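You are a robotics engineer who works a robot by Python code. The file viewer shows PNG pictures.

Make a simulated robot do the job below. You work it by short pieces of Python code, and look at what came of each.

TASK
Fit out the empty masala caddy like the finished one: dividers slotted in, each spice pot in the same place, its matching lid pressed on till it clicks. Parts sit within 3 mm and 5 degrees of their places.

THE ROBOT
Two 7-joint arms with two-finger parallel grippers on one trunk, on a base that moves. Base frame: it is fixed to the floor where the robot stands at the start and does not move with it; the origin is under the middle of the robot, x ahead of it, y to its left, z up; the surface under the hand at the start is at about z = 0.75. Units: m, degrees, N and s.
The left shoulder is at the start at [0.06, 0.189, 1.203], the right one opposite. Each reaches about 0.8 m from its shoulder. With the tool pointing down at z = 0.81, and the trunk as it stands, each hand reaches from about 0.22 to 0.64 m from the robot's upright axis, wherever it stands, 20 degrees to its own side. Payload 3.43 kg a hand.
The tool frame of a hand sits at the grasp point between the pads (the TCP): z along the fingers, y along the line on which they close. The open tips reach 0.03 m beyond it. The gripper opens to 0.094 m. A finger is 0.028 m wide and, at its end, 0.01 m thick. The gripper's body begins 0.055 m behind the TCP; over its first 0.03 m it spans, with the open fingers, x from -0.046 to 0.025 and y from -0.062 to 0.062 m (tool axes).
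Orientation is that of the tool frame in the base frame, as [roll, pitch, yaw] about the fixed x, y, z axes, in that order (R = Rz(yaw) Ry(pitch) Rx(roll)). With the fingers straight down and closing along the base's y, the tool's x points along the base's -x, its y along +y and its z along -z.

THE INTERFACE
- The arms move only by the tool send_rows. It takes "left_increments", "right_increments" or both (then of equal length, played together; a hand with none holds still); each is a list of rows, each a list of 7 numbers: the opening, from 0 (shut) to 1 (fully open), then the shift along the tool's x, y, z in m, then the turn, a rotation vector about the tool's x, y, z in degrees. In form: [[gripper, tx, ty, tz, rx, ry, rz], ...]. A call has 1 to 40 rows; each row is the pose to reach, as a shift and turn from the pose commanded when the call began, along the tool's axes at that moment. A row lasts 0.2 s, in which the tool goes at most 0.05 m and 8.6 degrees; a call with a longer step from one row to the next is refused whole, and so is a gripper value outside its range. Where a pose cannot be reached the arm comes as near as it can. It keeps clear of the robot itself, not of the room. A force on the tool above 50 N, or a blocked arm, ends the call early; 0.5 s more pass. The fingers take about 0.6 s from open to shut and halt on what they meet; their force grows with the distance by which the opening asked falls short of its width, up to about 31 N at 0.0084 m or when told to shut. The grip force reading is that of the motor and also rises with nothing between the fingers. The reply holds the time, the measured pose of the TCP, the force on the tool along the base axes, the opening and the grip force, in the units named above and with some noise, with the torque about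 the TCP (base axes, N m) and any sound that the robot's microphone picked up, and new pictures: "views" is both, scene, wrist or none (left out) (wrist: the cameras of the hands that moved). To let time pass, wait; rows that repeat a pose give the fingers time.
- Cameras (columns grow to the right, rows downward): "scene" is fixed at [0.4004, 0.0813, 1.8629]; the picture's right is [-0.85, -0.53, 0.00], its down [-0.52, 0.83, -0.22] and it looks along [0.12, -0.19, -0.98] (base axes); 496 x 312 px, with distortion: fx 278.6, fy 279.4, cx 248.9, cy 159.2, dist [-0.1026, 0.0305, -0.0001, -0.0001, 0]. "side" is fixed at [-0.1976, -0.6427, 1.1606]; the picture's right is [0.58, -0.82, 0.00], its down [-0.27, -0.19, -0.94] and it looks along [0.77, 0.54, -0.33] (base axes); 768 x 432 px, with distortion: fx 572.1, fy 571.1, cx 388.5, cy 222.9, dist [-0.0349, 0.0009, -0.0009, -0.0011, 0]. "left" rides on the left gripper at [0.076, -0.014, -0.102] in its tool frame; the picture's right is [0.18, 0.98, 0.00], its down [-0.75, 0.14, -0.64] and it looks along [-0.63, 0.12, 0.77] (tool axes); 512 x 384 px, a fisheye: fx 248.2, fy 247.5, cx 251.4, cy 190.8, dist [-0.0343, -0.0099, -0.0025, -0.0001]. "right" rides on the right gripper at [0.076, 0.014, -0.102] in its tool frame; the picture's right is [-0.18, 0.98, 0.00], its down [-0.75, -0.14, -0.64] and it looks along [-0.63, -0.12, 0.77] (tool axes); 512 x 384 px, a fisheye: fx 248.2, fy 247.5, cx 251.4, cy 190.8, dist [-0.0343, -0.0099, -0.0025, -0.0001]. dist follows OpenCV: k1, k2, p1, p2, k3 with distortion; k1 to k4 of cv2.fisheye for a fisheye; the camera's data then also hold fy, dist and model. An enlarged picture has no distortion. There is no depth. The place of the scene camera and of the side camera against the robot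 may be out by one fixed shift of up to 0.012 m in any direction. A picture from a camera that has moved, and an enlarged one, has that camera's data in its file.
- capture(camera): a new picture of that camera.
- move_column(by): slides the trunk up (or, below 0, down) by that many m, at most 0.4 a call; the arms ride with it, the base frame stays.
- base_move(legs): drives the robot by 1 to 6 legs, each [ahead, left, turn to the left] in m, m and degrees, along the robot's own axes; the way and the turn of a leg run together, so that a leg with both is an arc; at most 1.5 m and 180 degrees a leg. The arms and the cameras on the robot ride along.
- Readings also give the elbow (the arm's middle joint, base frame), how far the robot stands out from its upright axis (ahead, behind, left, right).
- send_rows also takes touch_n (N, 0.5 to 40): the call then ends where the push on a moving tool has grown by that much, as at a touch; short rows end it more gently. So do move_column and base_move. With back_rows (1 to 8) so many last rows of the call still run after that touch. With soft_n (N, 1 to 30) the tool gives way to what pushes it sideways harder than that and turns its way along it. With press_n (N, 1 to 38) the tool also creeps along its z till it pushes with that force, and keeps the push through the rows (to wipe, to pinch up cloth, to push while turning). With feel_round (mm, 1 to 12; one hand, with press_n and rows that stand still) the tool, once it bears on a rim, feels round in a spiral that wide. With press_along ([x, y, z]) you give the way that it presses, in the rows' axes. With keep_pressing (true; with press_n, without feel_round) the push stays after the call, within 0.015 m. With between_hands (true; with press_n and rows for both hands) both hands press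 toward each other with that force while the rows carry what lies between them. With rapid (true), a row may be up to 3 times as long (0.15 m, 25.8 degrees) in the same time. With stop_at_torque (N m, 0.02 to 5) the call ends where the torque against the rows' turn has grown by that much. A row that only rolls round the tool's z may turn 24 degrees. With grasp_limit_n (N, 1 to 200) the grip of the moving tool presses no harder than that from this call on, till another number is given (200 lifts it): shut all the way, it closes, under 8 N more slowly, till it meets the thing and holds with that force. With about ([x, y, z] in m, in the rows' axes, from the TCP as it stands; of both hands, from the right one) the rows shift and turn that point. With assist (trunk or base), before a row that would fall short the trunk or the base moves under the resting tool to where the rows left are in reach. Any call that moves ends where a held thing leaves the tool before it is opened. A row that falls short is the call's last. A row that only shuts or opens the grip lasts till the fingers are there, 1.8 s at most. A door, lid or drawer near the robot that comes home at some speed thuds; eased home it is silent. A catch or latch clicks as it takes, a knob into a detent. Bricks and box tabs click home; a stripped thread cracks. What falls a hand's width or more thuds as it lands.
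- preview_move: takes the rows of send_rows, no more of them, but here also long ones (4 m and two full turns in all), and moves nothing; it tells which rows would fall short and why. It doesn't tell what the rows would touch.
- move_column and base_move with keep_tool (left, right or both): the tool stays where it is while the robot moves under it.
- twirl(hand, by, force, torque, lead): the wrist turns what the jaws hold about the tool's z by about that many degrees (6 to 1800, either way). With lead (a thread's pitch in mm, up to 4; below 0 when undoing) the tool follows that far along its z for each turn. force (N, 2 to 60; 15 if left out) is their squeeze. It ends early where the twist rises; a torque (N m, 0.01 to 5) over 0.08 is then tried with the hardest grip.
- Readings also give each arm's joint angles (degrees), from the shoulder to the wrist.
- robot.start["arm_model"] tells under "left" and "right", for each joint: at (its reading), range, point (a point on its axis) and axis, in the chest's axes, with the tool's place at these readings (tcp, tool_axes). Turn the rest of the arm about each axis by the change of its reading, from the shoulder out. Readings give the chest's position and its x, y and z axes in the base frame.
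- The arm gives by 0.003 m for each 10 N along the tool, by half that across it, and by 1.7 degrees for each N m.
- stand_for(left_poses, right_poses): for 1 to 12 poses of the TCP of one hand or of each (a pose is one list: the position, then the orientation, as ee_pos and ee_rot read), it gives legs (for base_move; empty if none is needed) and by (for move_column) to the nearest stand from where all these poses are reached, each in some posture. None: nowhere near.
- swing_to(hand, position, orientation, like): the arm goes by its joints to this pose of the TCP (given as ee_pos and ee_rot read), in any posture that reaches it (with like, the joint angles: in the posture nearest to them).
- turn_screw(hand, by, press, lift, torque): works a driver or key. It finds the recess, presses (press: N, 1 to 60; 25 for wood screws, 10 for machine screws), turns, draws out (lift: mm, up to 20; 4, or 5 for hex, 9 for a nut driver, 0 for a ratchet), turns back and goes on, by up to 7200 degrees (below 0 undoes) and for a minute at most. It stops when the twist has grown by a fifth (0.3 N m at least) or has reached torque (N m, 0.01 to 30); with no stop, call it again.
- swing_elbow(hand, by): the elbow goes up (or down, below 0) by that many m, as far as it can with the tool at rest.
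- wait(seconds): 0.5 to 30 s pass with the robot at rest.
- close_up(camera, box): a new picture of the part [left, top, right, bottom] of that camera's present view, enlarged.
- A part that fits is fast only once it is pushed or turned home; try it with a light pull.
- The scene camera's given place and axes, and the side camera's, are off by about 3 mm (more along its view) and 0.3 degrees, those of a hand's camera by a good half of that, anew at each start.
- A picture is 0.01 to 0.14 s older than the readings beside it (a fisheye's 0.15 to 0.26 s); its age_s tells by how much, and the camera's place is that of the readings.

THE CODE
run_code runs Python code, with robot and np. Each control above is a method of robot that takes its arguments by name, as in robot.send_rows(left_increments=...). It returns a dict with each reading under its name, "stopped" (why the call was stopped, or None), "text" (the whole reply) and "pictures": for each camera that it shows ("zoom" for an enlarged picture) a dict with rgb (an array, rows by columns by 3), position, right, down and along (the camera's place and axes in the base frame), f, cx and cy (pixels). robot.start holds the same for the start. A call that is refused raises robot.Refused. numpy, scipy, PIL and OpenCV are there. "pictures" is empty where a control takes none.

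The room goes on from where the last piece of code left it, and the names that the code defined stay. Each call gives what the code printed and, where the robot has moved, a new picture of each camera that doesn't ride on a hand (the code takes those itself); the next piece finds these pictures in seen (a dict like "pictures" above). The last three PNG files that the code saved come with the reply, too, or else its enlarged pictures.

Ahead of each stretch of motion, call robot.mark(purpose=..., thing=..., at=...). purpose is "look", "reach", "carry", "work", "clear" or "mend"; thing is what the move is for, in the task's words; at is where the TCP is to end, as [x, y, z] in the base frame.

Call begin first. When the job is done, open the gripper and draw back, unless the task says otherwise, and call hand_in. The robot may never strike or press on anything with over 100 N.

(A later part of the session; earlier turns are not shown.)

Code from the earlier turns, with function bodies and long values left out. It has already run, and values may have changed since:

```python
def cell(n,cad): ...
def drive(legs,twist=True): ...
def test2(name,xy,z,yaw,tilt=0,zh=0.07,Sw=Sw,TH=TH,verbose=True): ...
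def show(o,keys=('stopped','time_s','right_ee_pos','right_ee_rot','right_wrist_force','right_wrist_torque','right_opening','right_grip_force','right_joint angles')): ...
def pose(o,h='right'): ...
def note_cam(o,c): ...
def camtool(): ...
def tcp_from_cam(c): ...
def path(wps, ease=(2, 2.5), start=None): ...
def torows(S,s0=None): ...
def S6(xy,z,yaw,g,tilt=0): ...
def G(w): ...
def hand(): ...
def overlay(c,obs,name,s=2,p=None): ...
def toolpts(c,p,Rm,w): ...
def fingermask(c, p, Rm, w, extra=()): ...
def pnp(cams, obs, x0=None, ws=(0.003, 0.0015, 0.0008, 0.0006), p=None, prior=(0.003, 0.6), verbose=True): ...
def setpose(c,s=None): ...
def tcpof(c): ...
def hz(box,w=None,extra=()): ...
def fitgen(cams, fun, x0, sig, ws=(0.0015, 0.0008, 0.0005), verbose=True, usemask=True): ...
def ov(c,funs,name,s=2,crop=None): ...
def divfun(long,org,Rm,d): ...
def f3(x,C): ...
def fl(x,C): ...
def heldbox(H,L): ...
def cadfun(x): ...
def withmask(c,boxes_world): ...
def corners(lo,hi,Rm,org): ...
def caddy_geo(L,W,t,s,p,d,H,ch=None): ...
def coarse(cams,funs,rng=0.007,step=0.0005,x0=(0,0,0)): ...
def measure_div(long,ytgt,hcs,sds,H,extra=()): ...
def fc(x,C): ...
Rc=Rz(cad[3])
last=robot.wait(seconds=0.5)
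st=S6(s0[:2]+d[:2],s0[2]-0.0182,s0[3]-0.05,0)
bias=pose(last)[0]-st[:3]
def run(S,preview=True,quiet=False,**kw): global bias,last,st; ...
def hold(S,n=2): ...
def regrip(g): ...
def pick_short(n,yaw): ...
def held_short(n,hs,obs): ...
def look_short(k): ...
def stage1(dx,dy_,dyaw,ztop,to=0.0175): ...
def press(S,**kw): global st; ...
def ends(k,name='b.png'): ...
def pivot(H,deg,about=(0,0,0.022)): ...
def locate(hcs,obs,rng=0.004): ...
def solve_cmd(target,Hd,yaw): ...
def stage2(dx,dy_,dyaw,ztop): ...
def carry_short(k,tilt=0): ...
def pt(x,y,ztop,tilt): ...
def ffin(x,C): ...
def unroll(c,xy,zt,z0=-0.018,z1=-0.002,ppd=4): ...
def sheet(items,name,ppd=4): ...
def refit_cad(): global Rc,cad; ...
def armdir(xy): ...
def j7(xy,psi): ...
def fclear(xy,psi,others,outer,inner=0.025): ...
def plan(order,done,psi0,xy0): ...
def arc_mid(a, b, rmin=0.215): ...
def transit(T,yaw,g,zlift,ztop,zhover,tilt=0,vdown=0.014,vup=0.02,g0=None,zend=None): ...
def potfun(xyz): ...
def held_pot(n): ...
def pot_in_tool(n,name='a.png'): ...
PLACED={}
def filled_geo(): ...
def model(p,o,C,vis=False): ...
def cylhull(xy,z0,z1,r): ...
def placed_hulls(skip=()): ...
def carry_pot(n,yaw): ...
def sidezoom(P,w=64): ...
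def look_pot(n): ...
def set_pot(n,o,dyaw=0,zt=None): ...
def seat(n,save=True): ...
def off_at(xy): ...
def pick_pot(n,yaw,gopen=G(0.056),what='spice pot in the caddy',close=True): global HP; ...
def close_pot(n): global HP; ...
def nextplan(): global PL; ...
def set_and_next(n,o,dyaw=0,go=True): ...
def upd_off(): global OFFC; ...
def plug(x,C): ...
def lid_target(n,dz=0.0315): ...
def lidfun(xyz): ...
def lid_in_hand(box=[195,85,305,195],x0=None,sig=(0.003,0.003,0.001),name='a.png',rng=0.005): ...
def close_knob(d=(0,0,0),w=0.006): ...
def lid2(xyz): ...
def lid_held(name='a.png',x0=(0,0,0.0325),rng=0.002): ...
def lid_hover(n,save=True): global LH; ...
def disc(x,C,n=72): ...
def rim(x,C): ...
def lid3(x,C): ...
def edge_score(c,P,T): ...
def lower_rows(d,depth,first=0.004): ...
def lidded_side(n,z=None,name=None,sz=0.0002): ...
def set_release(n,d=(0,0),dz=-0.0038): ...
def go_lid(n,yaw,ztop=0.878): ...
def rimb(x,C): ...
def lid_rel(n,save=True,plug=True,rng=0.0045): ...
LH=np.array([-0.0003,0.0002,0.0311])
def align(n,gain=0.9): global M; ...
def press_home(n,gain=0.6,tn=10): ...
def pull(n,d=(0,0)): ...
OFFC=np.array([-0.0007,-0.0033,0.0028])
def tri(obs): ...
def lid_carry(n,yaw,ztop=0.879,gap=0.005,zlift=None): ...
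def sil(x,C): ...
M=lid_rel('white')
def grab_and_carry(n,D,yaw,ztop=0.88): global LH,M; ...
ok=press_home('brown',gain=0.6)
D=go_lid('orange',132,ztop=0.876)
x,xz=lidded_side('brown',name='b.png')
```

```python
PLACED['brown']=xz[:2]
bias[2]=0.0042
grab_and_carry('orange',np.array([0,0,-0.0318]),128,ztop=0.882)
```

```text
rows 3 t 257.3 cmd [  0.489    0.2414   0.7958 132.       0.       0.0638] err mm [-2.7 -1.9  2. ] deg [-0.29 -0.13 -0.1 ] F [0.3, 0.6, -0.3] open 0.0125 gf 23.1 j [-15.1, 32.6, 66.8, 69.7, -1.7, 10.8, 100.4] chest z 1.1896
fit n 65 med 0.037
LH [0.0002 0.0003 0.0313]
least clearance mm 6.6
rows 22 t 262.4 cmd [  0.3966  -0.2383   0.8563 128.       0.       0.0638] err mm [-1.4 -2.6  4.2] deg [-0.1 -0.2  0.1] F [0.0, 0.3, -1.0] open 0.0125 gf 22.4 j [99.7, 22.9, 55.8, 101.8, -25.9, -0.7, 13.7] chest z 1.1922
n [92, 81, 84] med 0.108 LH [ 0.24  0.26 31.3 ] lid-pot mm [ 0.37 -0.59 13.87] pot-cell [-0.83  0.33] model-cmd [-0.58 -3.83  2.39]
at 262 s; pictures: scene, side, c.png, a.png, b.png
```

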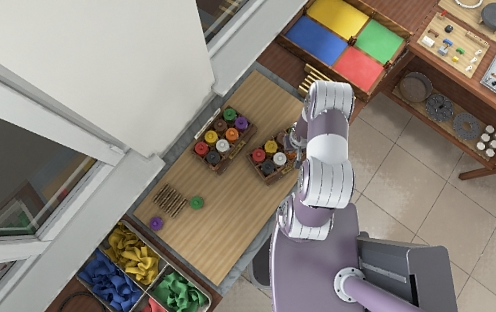

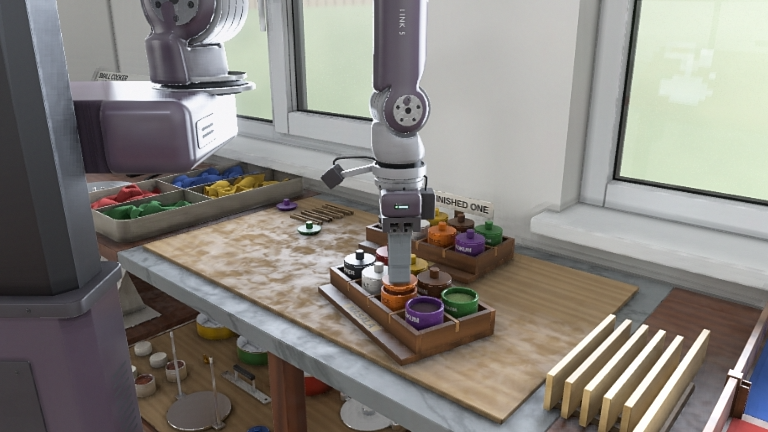

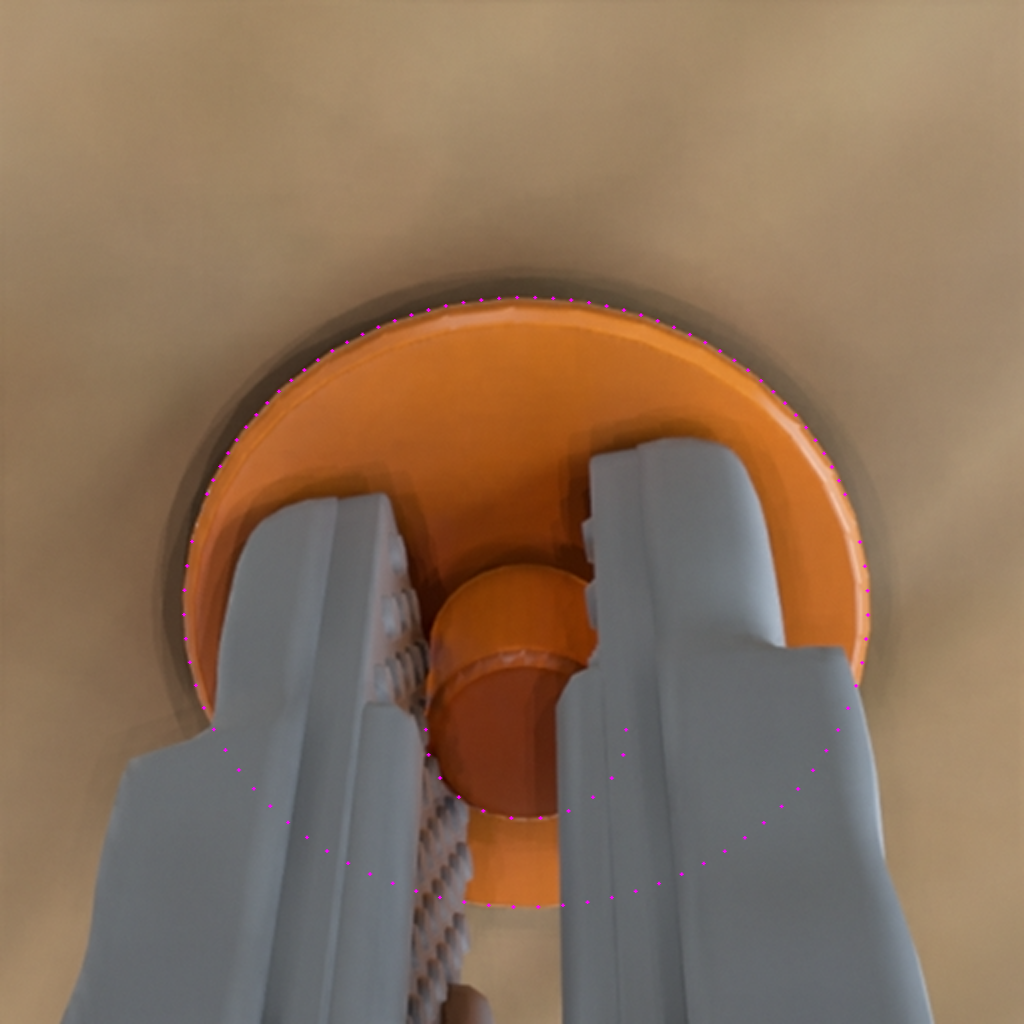

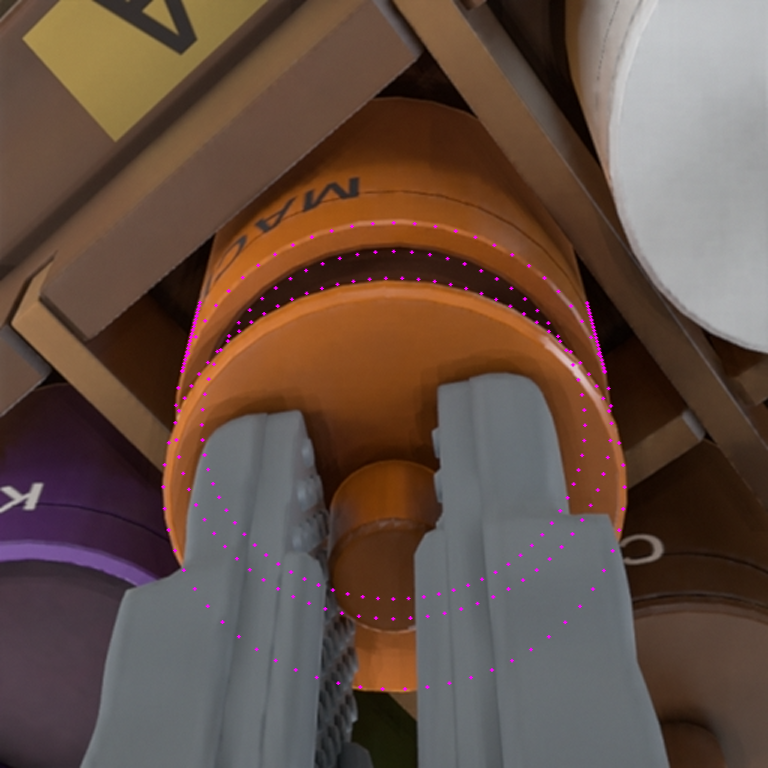

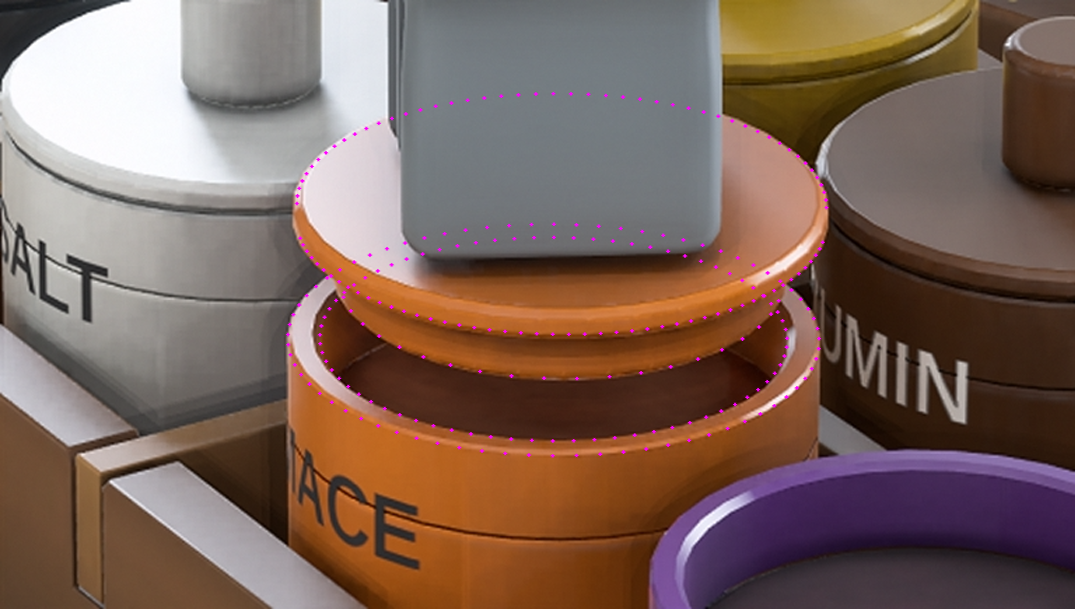

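```python
ok=press_home('orange',gain=0.7)
x,xz=lidded_side('orange',name='a.png')
if ok: x2,_=pull('orange')
```

```text
rows 10 t 264.7 cmd [  0.3963  -0.2378   0.8456 128.       0.       0.0638] err mm [-2.  -2.8  3.7] deg [-0.25 -0.33  0.1 ] F [0.2, -0.1, 2.0] open 0.0125 gf 22.8 j [99.5, 21.9, 61.2, 96.9, -25.4, -0.3, 13.4] chest z 1.1921
  >> ['heard: snap', "stopped in row 9 (right hand): the force on the tool changed by as much as was asked; the commanded pose now lies on the row's line, as far along as the tool got"]
expected travel 10.8 travel 10.6 torque [0.02, 0.04, 0.0]
orange free [-1.33 -0.66  0.74] on z: from cell (caddy axes) [-0.7   0.56]
rows 2 t 265.4 cmd [  0.3963  -0.2378   0.8496 128.       0.       0.0638] err mm [-2.5 -3.3  1.8] deg [-0.25 -0.33  0.1 ] F [0.4, 0.0, -1.0] open 0.0125 gf 23.3 j [99.7, 21.5, 60.4, 98.1, -25.5, -0.5, 13.3] chest z 1.1922
orange free [-1.74 -0.36  0.75] on z: from cell (caddy axes) [-1.18  0.69]
at 265 s; pictures: scene, side, a.png, b.png
```

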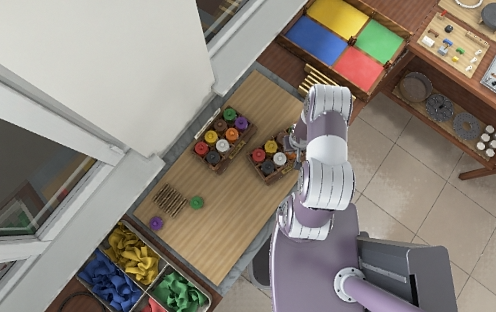

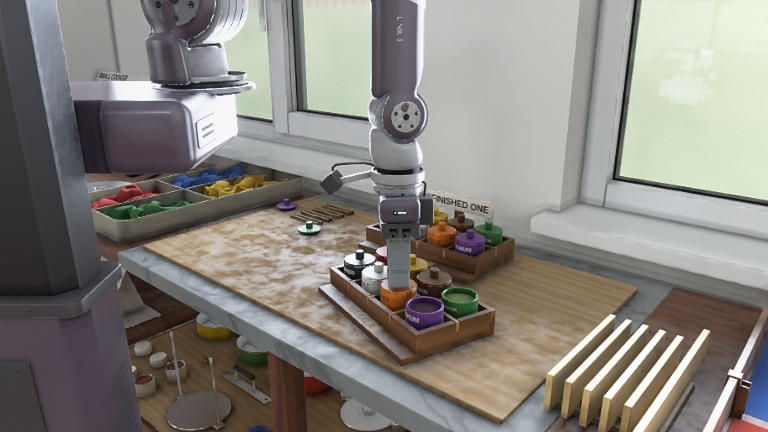

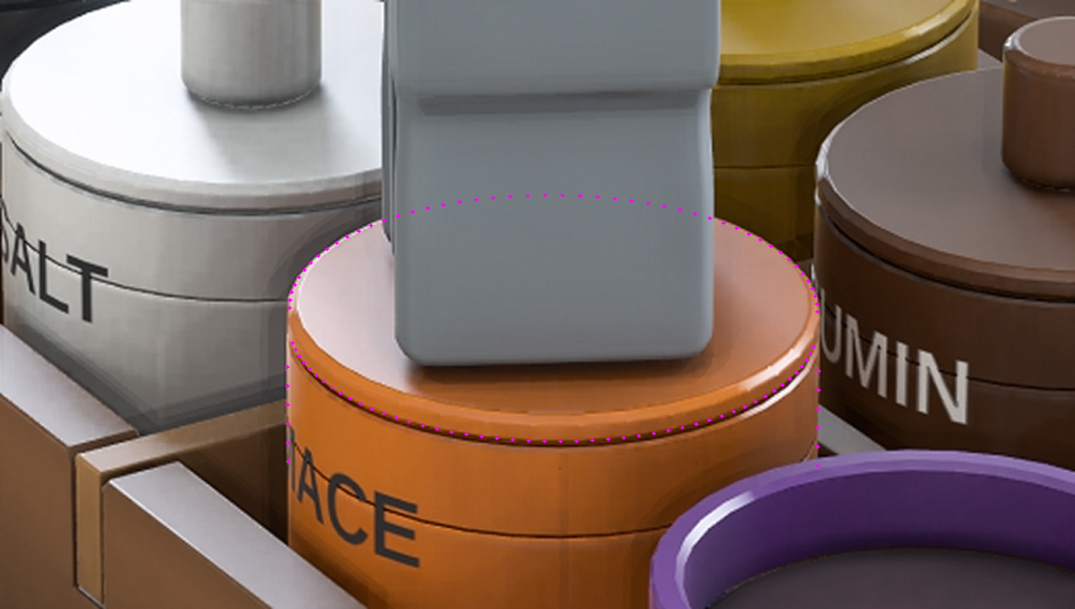

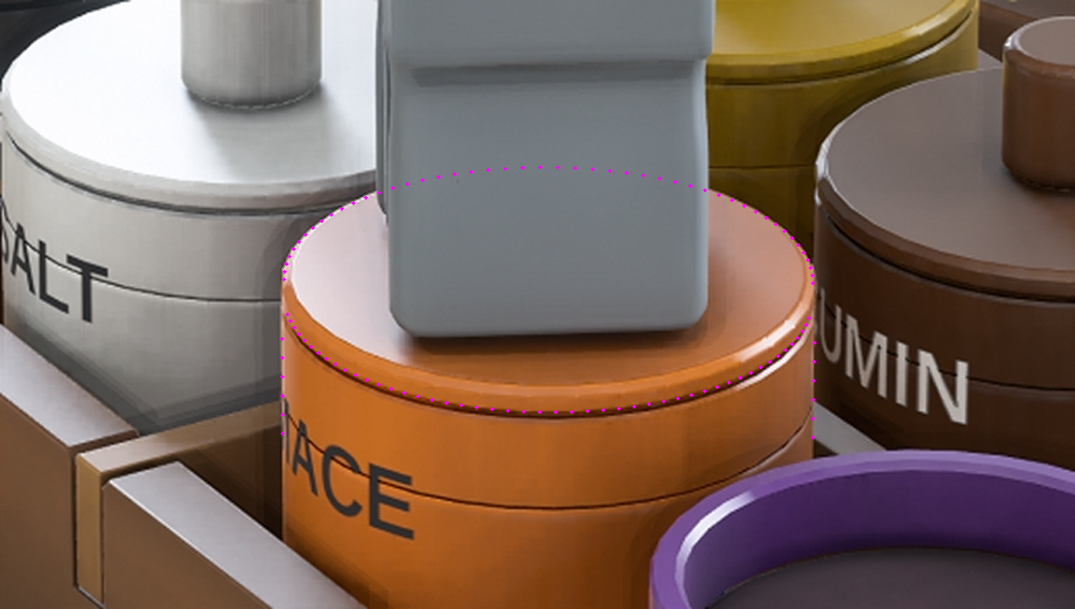

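```python
set_release('orange',d=Rc[:2,:2]@np.array([0.0007,-0.0003]),dz=-0.0035)
OFFC[2]=0.0022
D=go_lid('green',130,ztop=0.877)
x,xz=lidded_side('orange',name='b.png')
```

```text
rows 2 t 266.1 cmd [  0.3969  -0.2384   0.8461 128.       0.       0.0638] err mm [-2.3 -2.1  3.2] deg [-0.25 -0.33  0.1 ] F [0.1, 0.0, -0.5] open 0.0125 gf 22.8 j [99.6, 21.9, 61.1, 97.1, -25.4, -0.4, 13.3] chest z 1.1922
rows 1 t 266.6 cmd [  0.3969  -0.2384   0.8461 128.       0.       0.3191] err mm [-1.8 -1.1  2.7] deg [-0.25 -0.33  0.1 ] F [-0.4, 0.3, 0.1] open 0.0295 gf 0.1 j [99.5, 21.9, 61.2, 96.8, -25.3, -0.4, 13.4] chest z 1.1922
rows 18 t 271.0 cmd [  0.6095   0.1288   0.7963 130.       0.       0.3191] err mm [-2.8 -3.6  1.8] deg [-0.14  0.01  0.1 ] F [-0.1, -0.3, -0.1] open 0.0295 gf 0.1 j [13.1, 41.1, 54.5, 71.8, -0.7, 12.4, 73.1] chest z 1.1909
fit n 62 med 0.028
lid in tool [ 0.09 -0.08 31.88]
orange free [-1.28 -0.75  0.86] on z: from cell (caddy axes) [-0.49  0.71]
at 271 s; pictures: scene, side, a.png, b.png
```

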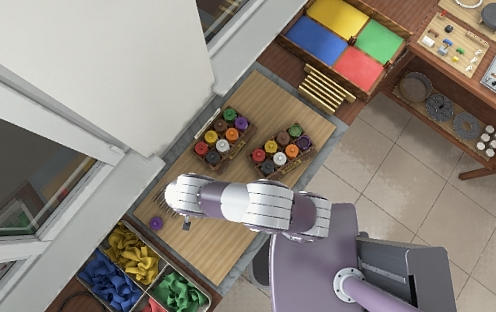

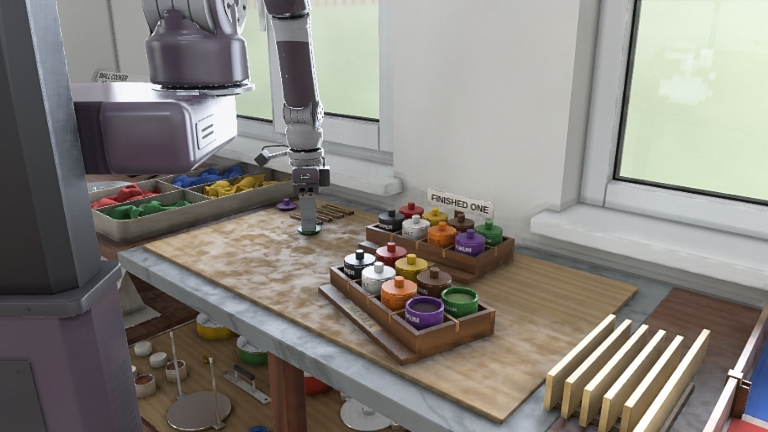

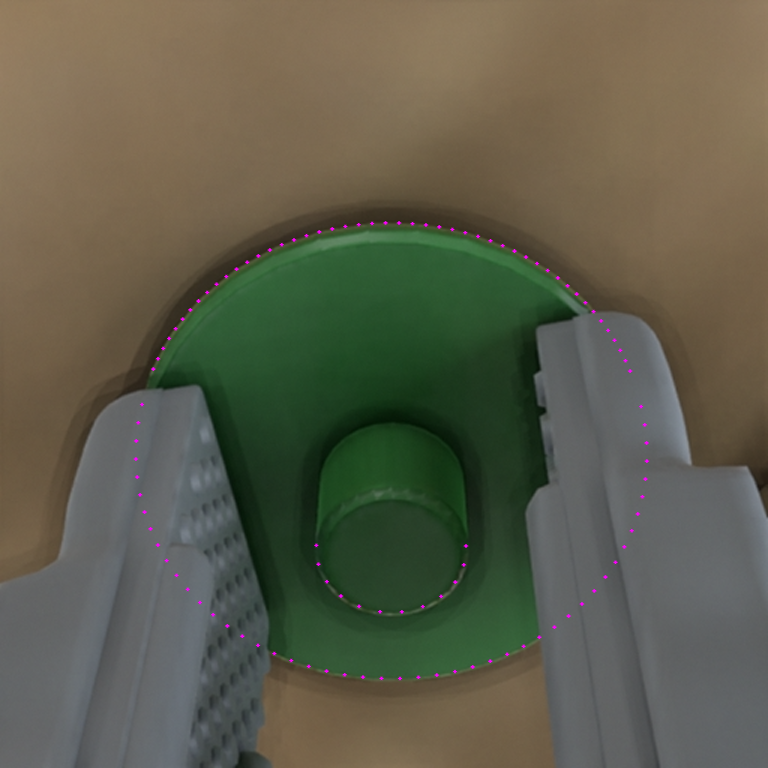

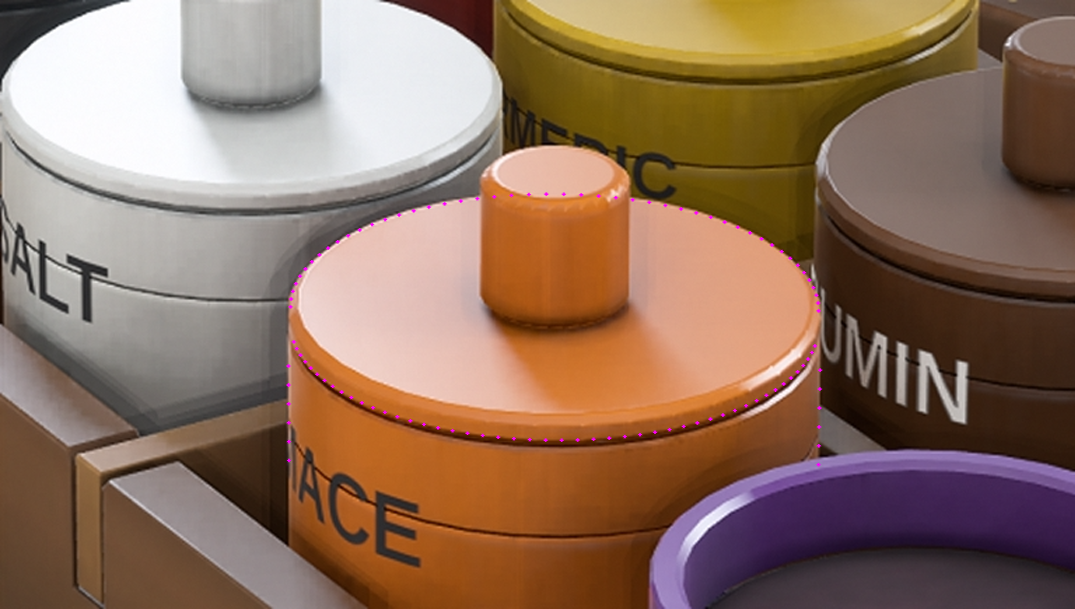

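```python
PLACED['orange']=xz[:2]
bias[2]=0.0038; OFFC[:2]=[-0.0007,-0.0036]
grab_and_carry('green',np.array([0,0,-0.0318]),122,ztop=0.884)
```

```text
rows 3 t 272.4 cmd [  0.6095   0.1288   0.7963 130.       0.       0.0638] err mm [-3.  -3.4  1.7] deg [-0.28  0.02  0.1 ] F [0.2, -1.0, -0.3] open 0.0127 gf 23.1 j [13.0, 41.2, 54.4, 71.8, -1.2, 12.6, 73.7] chest z 1.1909
fit n 65 med 0.041
LH [0.0003 0.0003 0.0311]
least clearance mm 7.3
rows 21 t 277.5 cmd [  0.4274  -0.3163   0.8564 122.       0.       0.0638] err mm [-3.3 -4.9  3.9] deg [ 0.16 -0.25  0.2 ] F [0.2, -0.1, -0.6] open 0.0127 gf 23.2 j [101.0, 27.7, 54.6, 82.1, 1.0, 15.6, -8.5] chest z 1.1895
n [89, 88, 91] med 0.073 LH [ 0.32  0.26 31.11] lid-pot mm [-0.41 -0.69 14.53] pot-cell [ 0.13 -0.29] model-cmd [-1.24 -4.65  2.67]
at 277 s; pictures: scene, side, c.png, a.png, b.png
```

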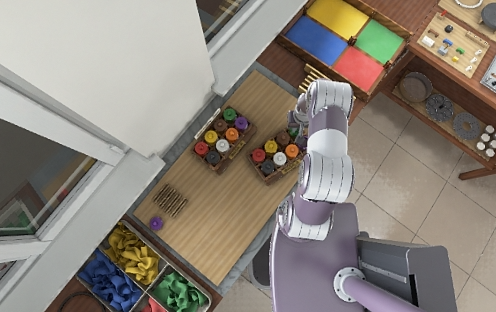

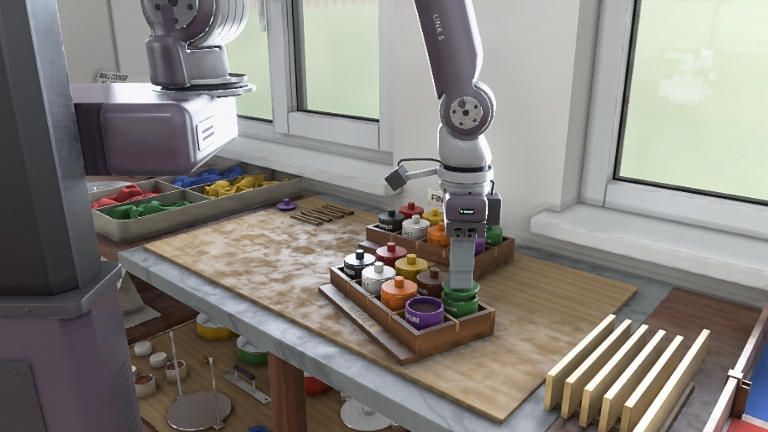

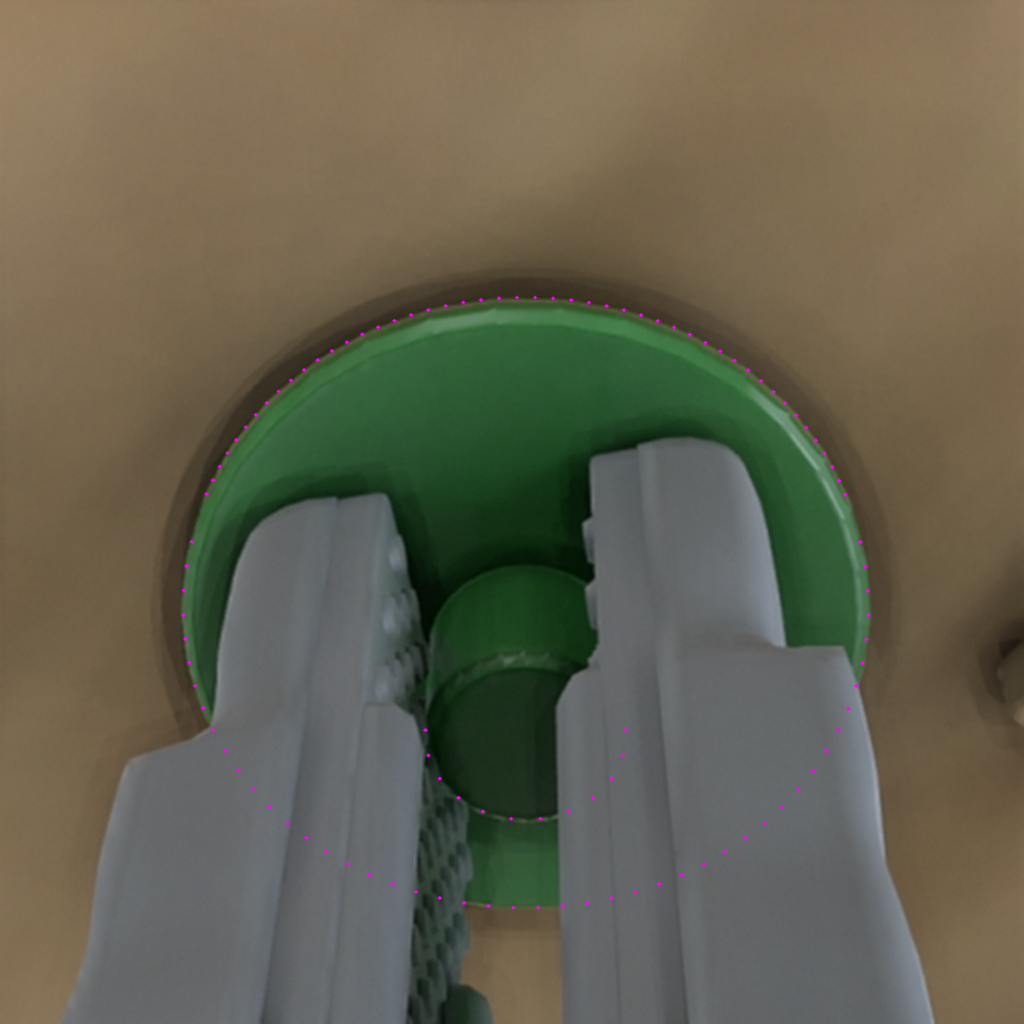

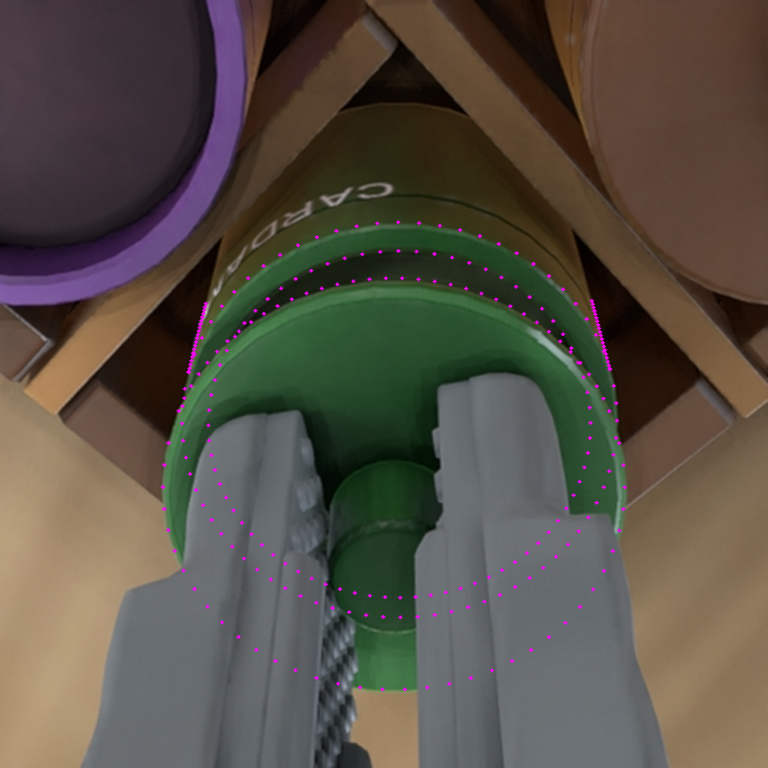

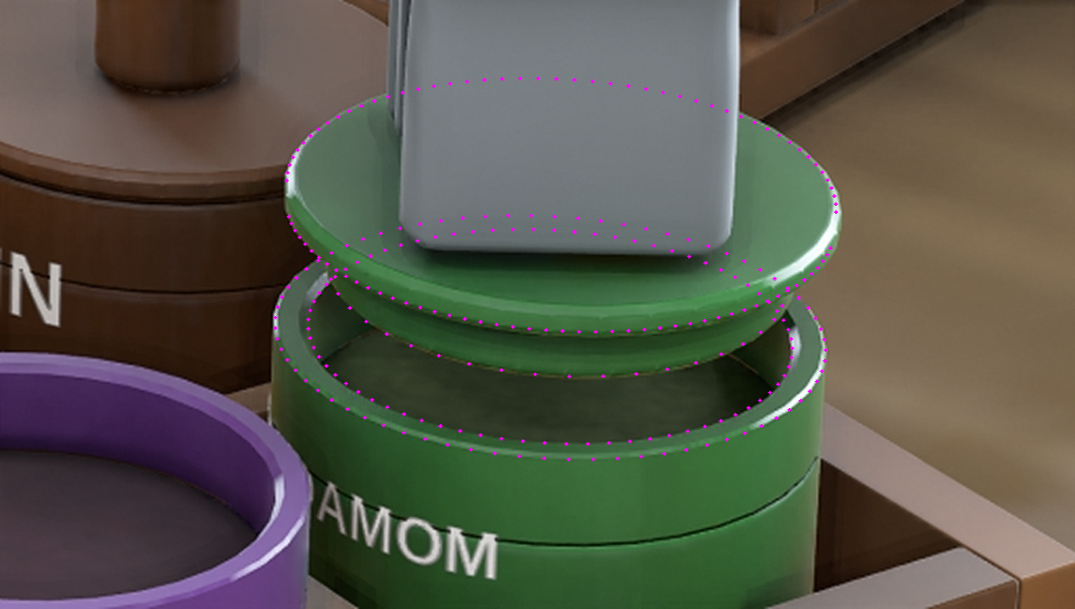

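```python
ok=press_home('green',gain=0.7)
x,xz=lidded_side('green',name='a.png')
if ok: x2,_=pull('green')
```

```text
rows 10 t 279.8 cmd [  0.4277  -0.3158   0.8463 122.       0.       0.0638] err mm [-2.5 -3.3  3.3] deg [ 0.16 -0.25  0.2 ] F [-0.8, 0.6, 1.9] open 0.0127 gf 23.0 j [100.7, 29.8, 55.0, 80.9, 0.9, 14.4, -8.1] chest z 1.1894
  >> ['heard: snap', "stopped in row 9 (right hand): the force on the tool changed by as much as was asked; the commanded pose now lies on the row's line, as far along as the tool got"]
expected travel 11.5 travel 10.2 torque [-0.05, 0.0, 0.04]
green free [-1.52 -0.27  0.88] on z: from cell (caddy axes) [-0.05  0.65]
rows 2 t 280.6 cmd [  0.4277  -0.3158   0.8503 122.       0.       0.0638] err mm [-1.7 -2.4  0.8] deg [ 0.16 -0.25  0.2 ] F [0.4, -0.9, -0.9] open 0.0127 gf 22.9 j [100.6, 29.2, 54.9, 81.3, 1.1, 14.6, -8.3] chest z 1.1895
green free [-1.6  -0.18  0.72] on z: from cell (caddy axes) [-0.36  0.44]
at 281 s; pictures: scene, side, a.png, b.png
```

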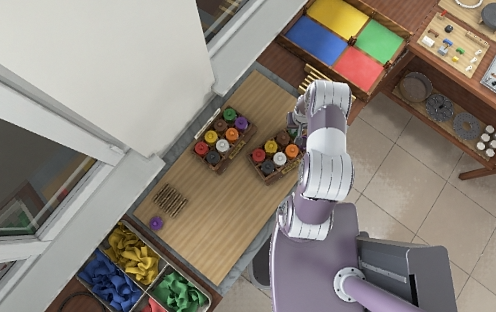

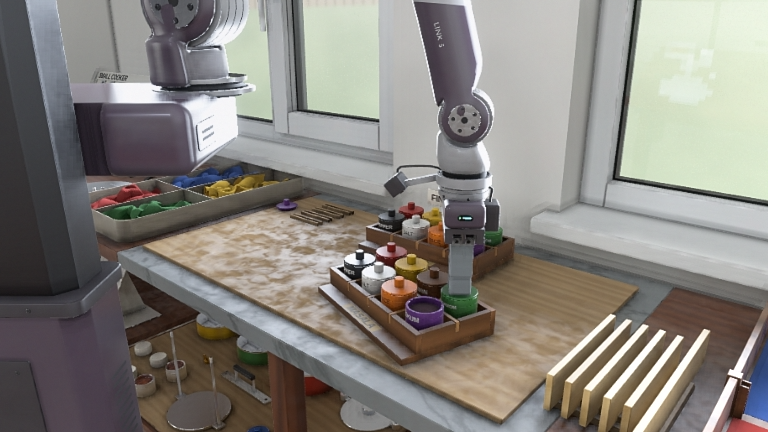

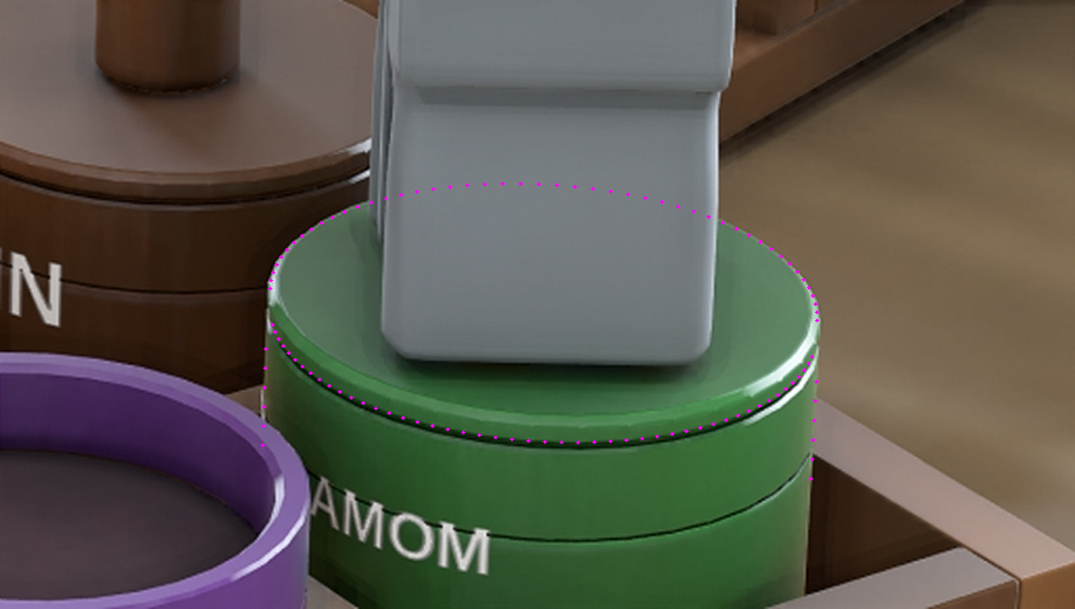

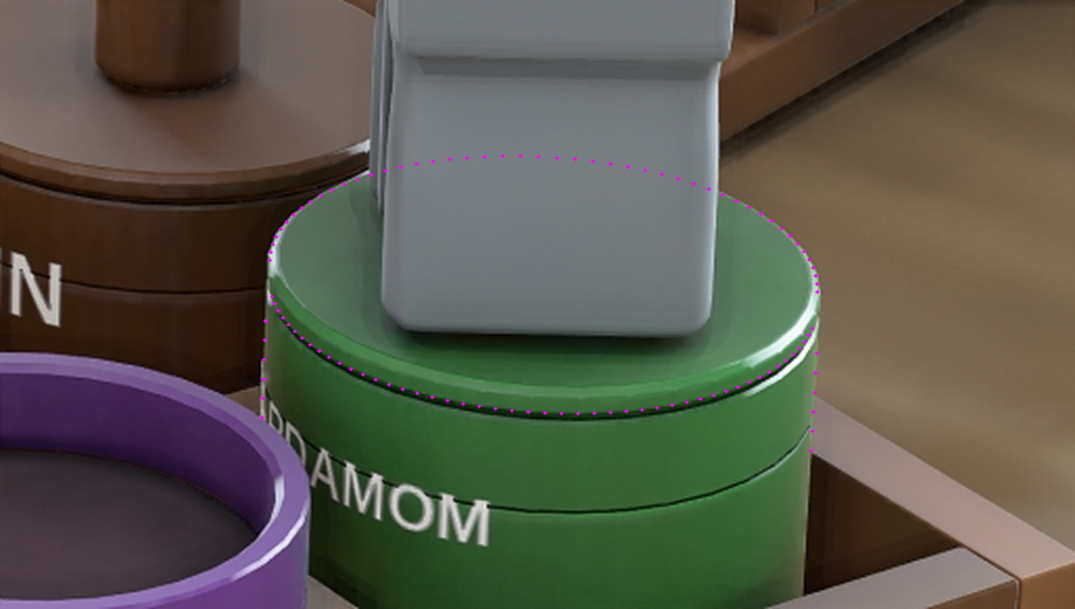

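```python
set_release('green',dz=-0.0034)
OFFC[2]=0.0008
D=go_lid('purple',135,ztop=0.879)
x,xz=lidded_side('green',name='b.png')
```

```text
rows 2 t 281.2 cmd [  0.4277  -0.3158   0.8469 122.       0.       0.0638] err mm [-0.2 -2.7  2.1] deg [ 0.16 -0.25  0.2 ] F [-1.2, 0.6, -0.3] open 0.0127 gf 22.8 j [100.6, 29.7, 54.9, 80.9, 1.1, 14.5, -8.2] chest z 1.1895
rows 1 t 281.8 cmd [  0.4277  -0.3158   0.8469 122.       0.       0.3191] err mm [ 0.1 -2.6  2. ] deg [ 0.16 -0.25  0.3 ] F [0.2, 0.2, 0.1] open 0.0297 gf 0.0 j [100.5, 29.8, 54.9, 80.9, 1.0, 14.5, -8.1] chest z 1.1895
rows 23 t 287.2 cmd [  0.6986   0.2816   0.7978 135.       0.       0.3191] err mm [-1.5 -2.9  0.7] deg [-0.35 -0.07 -0.2 ] F [-0.1, 0.2, 0.2] open 0.0297 gf 0.1 j [0.9, 70.3, 27.9, 41.0, -0.3, 40.8, 80.2] chest z 1.1898
fit n 62 med 0.026
lid in tool [ 0.77 -0.16 31.13]
green free [-1.49 -0.49  1.41] on z: from cell (caddy axes) [0.76 1.31]
at 287 s; pictures: scene, side, a.png, b.png
```

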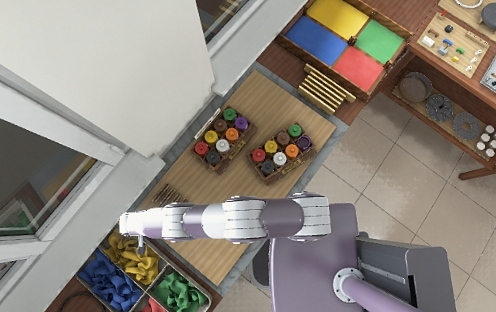

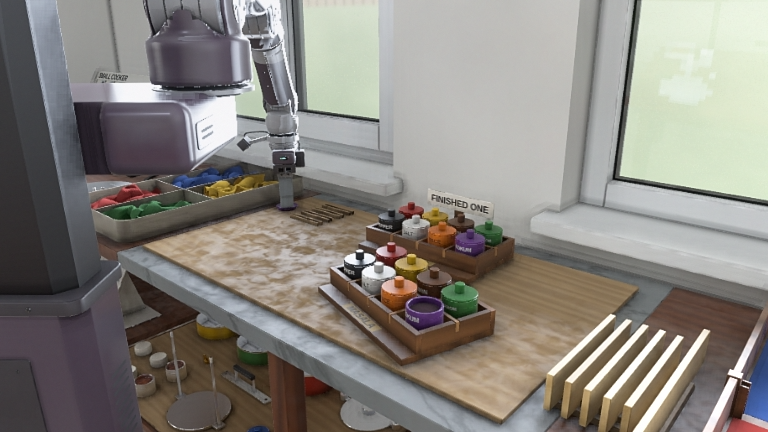

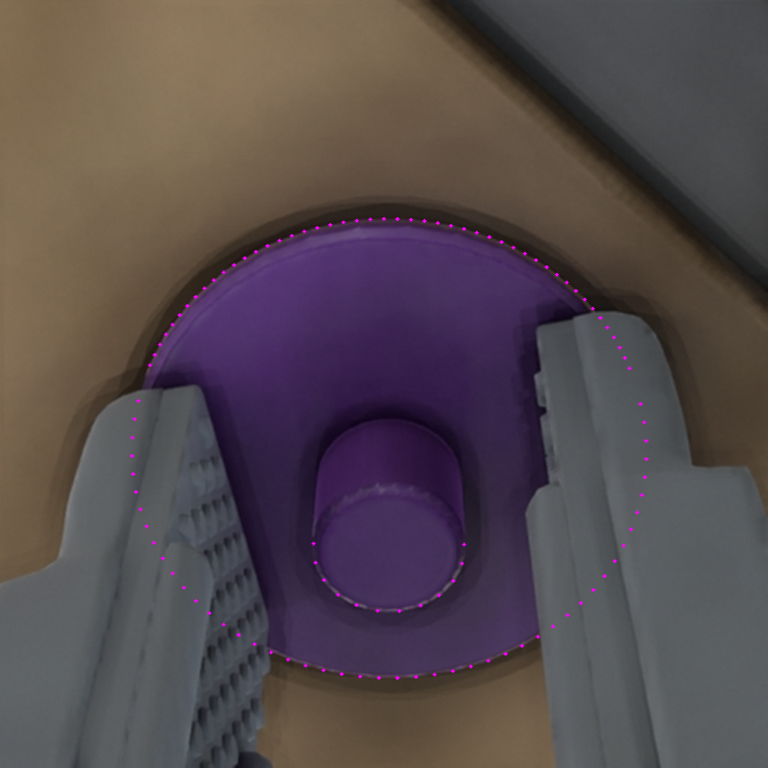

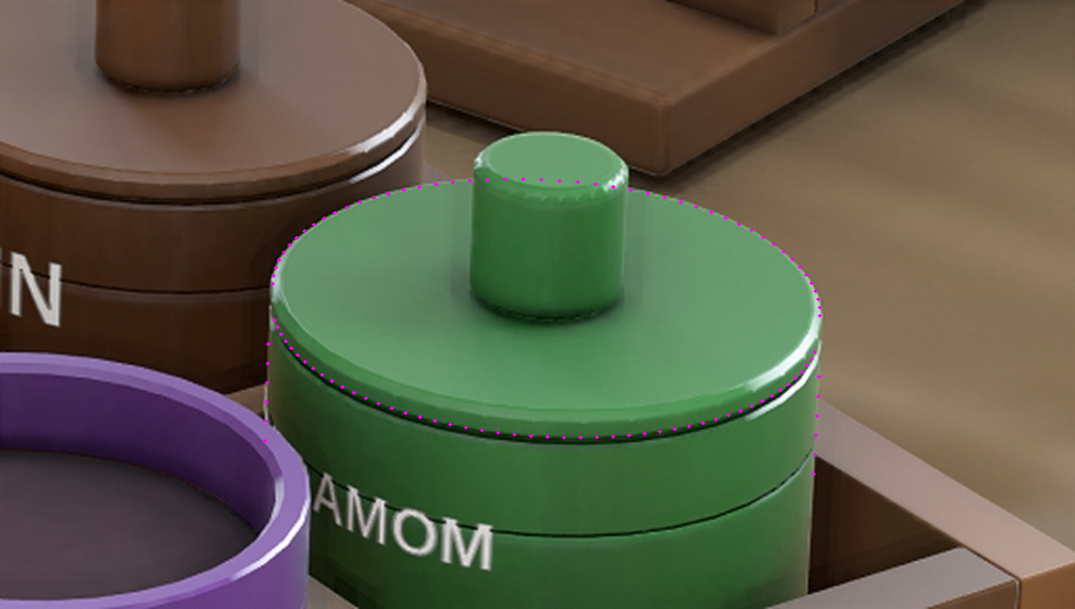

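```python
PLACED['green']=xz[:2]
bias[2]=0.003; OFFC[:2]=[-0.0008,-0.004]
grab_and_carry('purple',np.array([0,0,-0.0318]),124,ztop=0.885)
```

```text
rows 3 t 288.6 cmd [  0.6986   0.2816   0.7978 135.       0.       0.0638] err mm [-1.5 -4.3  0.2] deg [-0.21 -0.35 -0.2 ] F [0.0, -0.6, -0.5] open 0.0125 gf 23.6 j [0.8, 69.8, 28.3, 41.4, -0.5, 40.1, 80.4] chest z 1.1898
fit n 67 med 0.026
LH [0.0019 0.0003 0.0312]
least clearance mm 6.7
rows 25 t 294.5 cmd [  0.3759  -0.294    0.8576 124.       0.       0.0638] err mm [-3.6 -2.9  1.6] deg [ 0.   -0.36  0.1 ] F [0.6, 0.5, -0.6] open 0.0125 gf 23.1 j [108.0, 42.8, 23.8, 113.6, -33.5, -0.4, 17.0] chest z 1.1874
n [92, 86, 82] med 0.07 LH [ 1.91  0.29 31.18] lid-pot mm [-0.58  0.03 13.51] pot-cell [1.65 0.29] model-cmd [-1.36 -3.97  0.52]
at 294 s; pictures: scene, side, c.png, a.png, b.png
```

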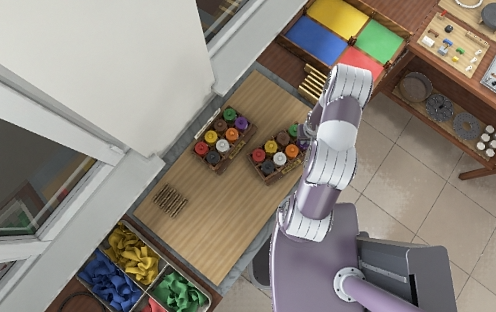

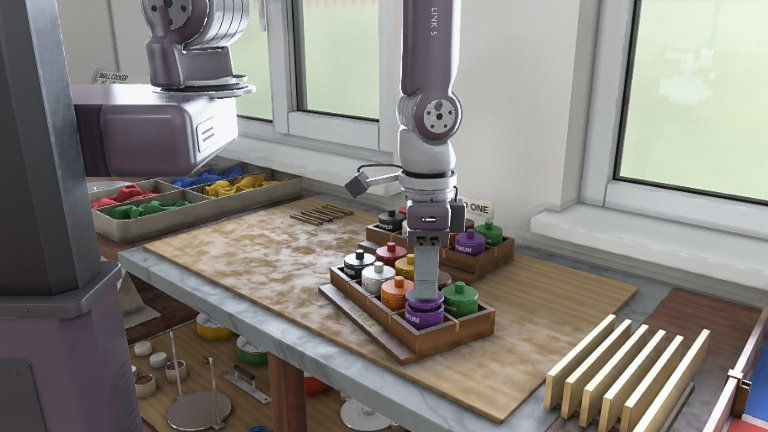

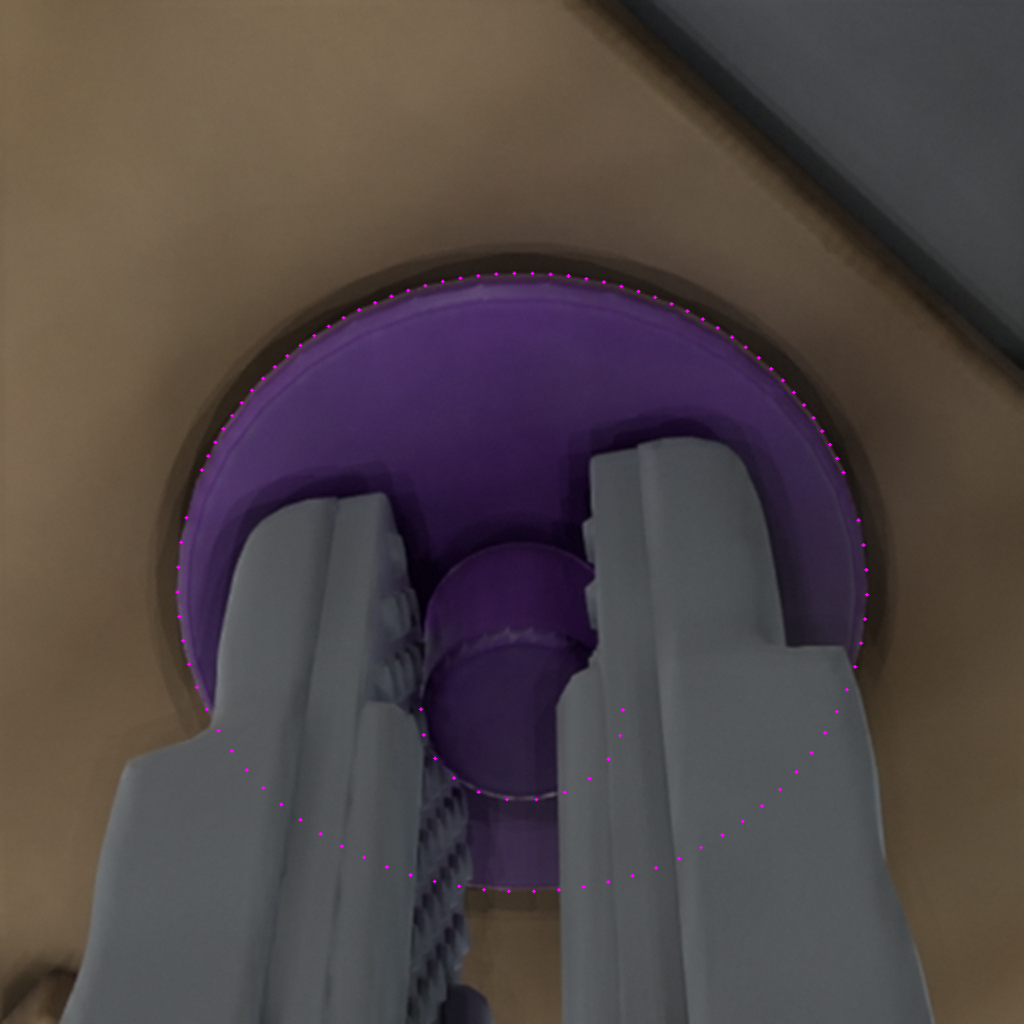

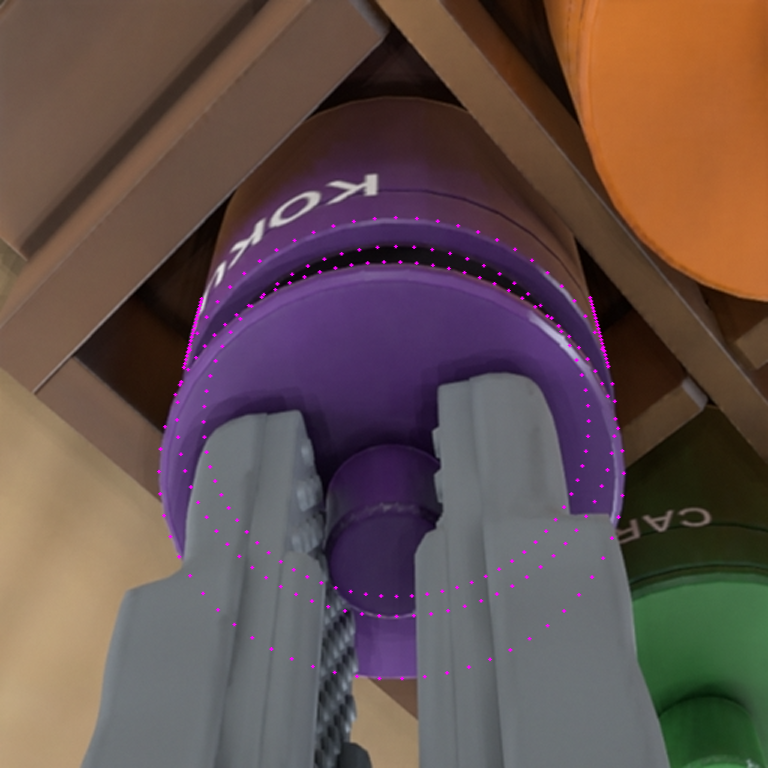

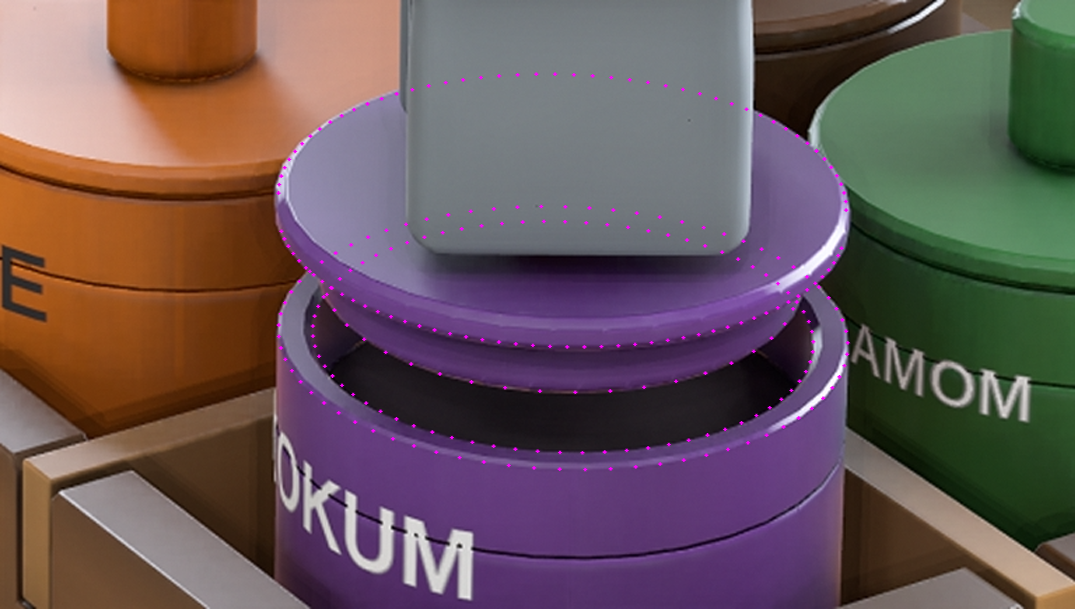

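```python
ok=press_home('purple',gain=0.4)
x,xz=lidded_side('purple',name='a.png')
if ok: x2,_=pull('purple')
```

```text
rows 10 t 296.6 cmd [  0.3761  -0.294    0.8484 124.       0.       0.0638] err mm [-0.9 -3.1  1.6] deg [-0.14 -0.33  0.1 ] F [0.0, 0.6, 2.0] open 0.0125 gf 23.3 j [107.7, 41.9, 29.1, 109.2, -33.0, -0.3, 16.8] chest z 1.1873
  >> ['heard: snap', "stopped in row 8 (right hand): the force on the tool changed by as much as was asked; the commanded pose now lies on the row's line, as far along as the tool got"]
expected travel 10.5 travel 9.2 torque [-0.02, -0.01, -0.02]
purple free [-1.34 -0.89  1.16] on z: from cell (caddy axes) [2.06 0.79]
rows 2 t 297.4 cmd [  0.3761  -0.294    0.8524 124.       0.       0.0638] err mm [-1.5 -2.3  1.4] deg [-0.14 -0.33  0.1 ] F [0.2, 0.2, -1.3] open 0.0125 gf 23.3 j [107.7, 41.9, 27.7, 110.6, -33.0, -0.4, 16.8] chest z 1.1873
purple free [-1.54 -0.67  2.24] on z: from cell (caddy axes) [3.04 2.69]
at 297 s; pictures: scene, side, a.png, b.png
```

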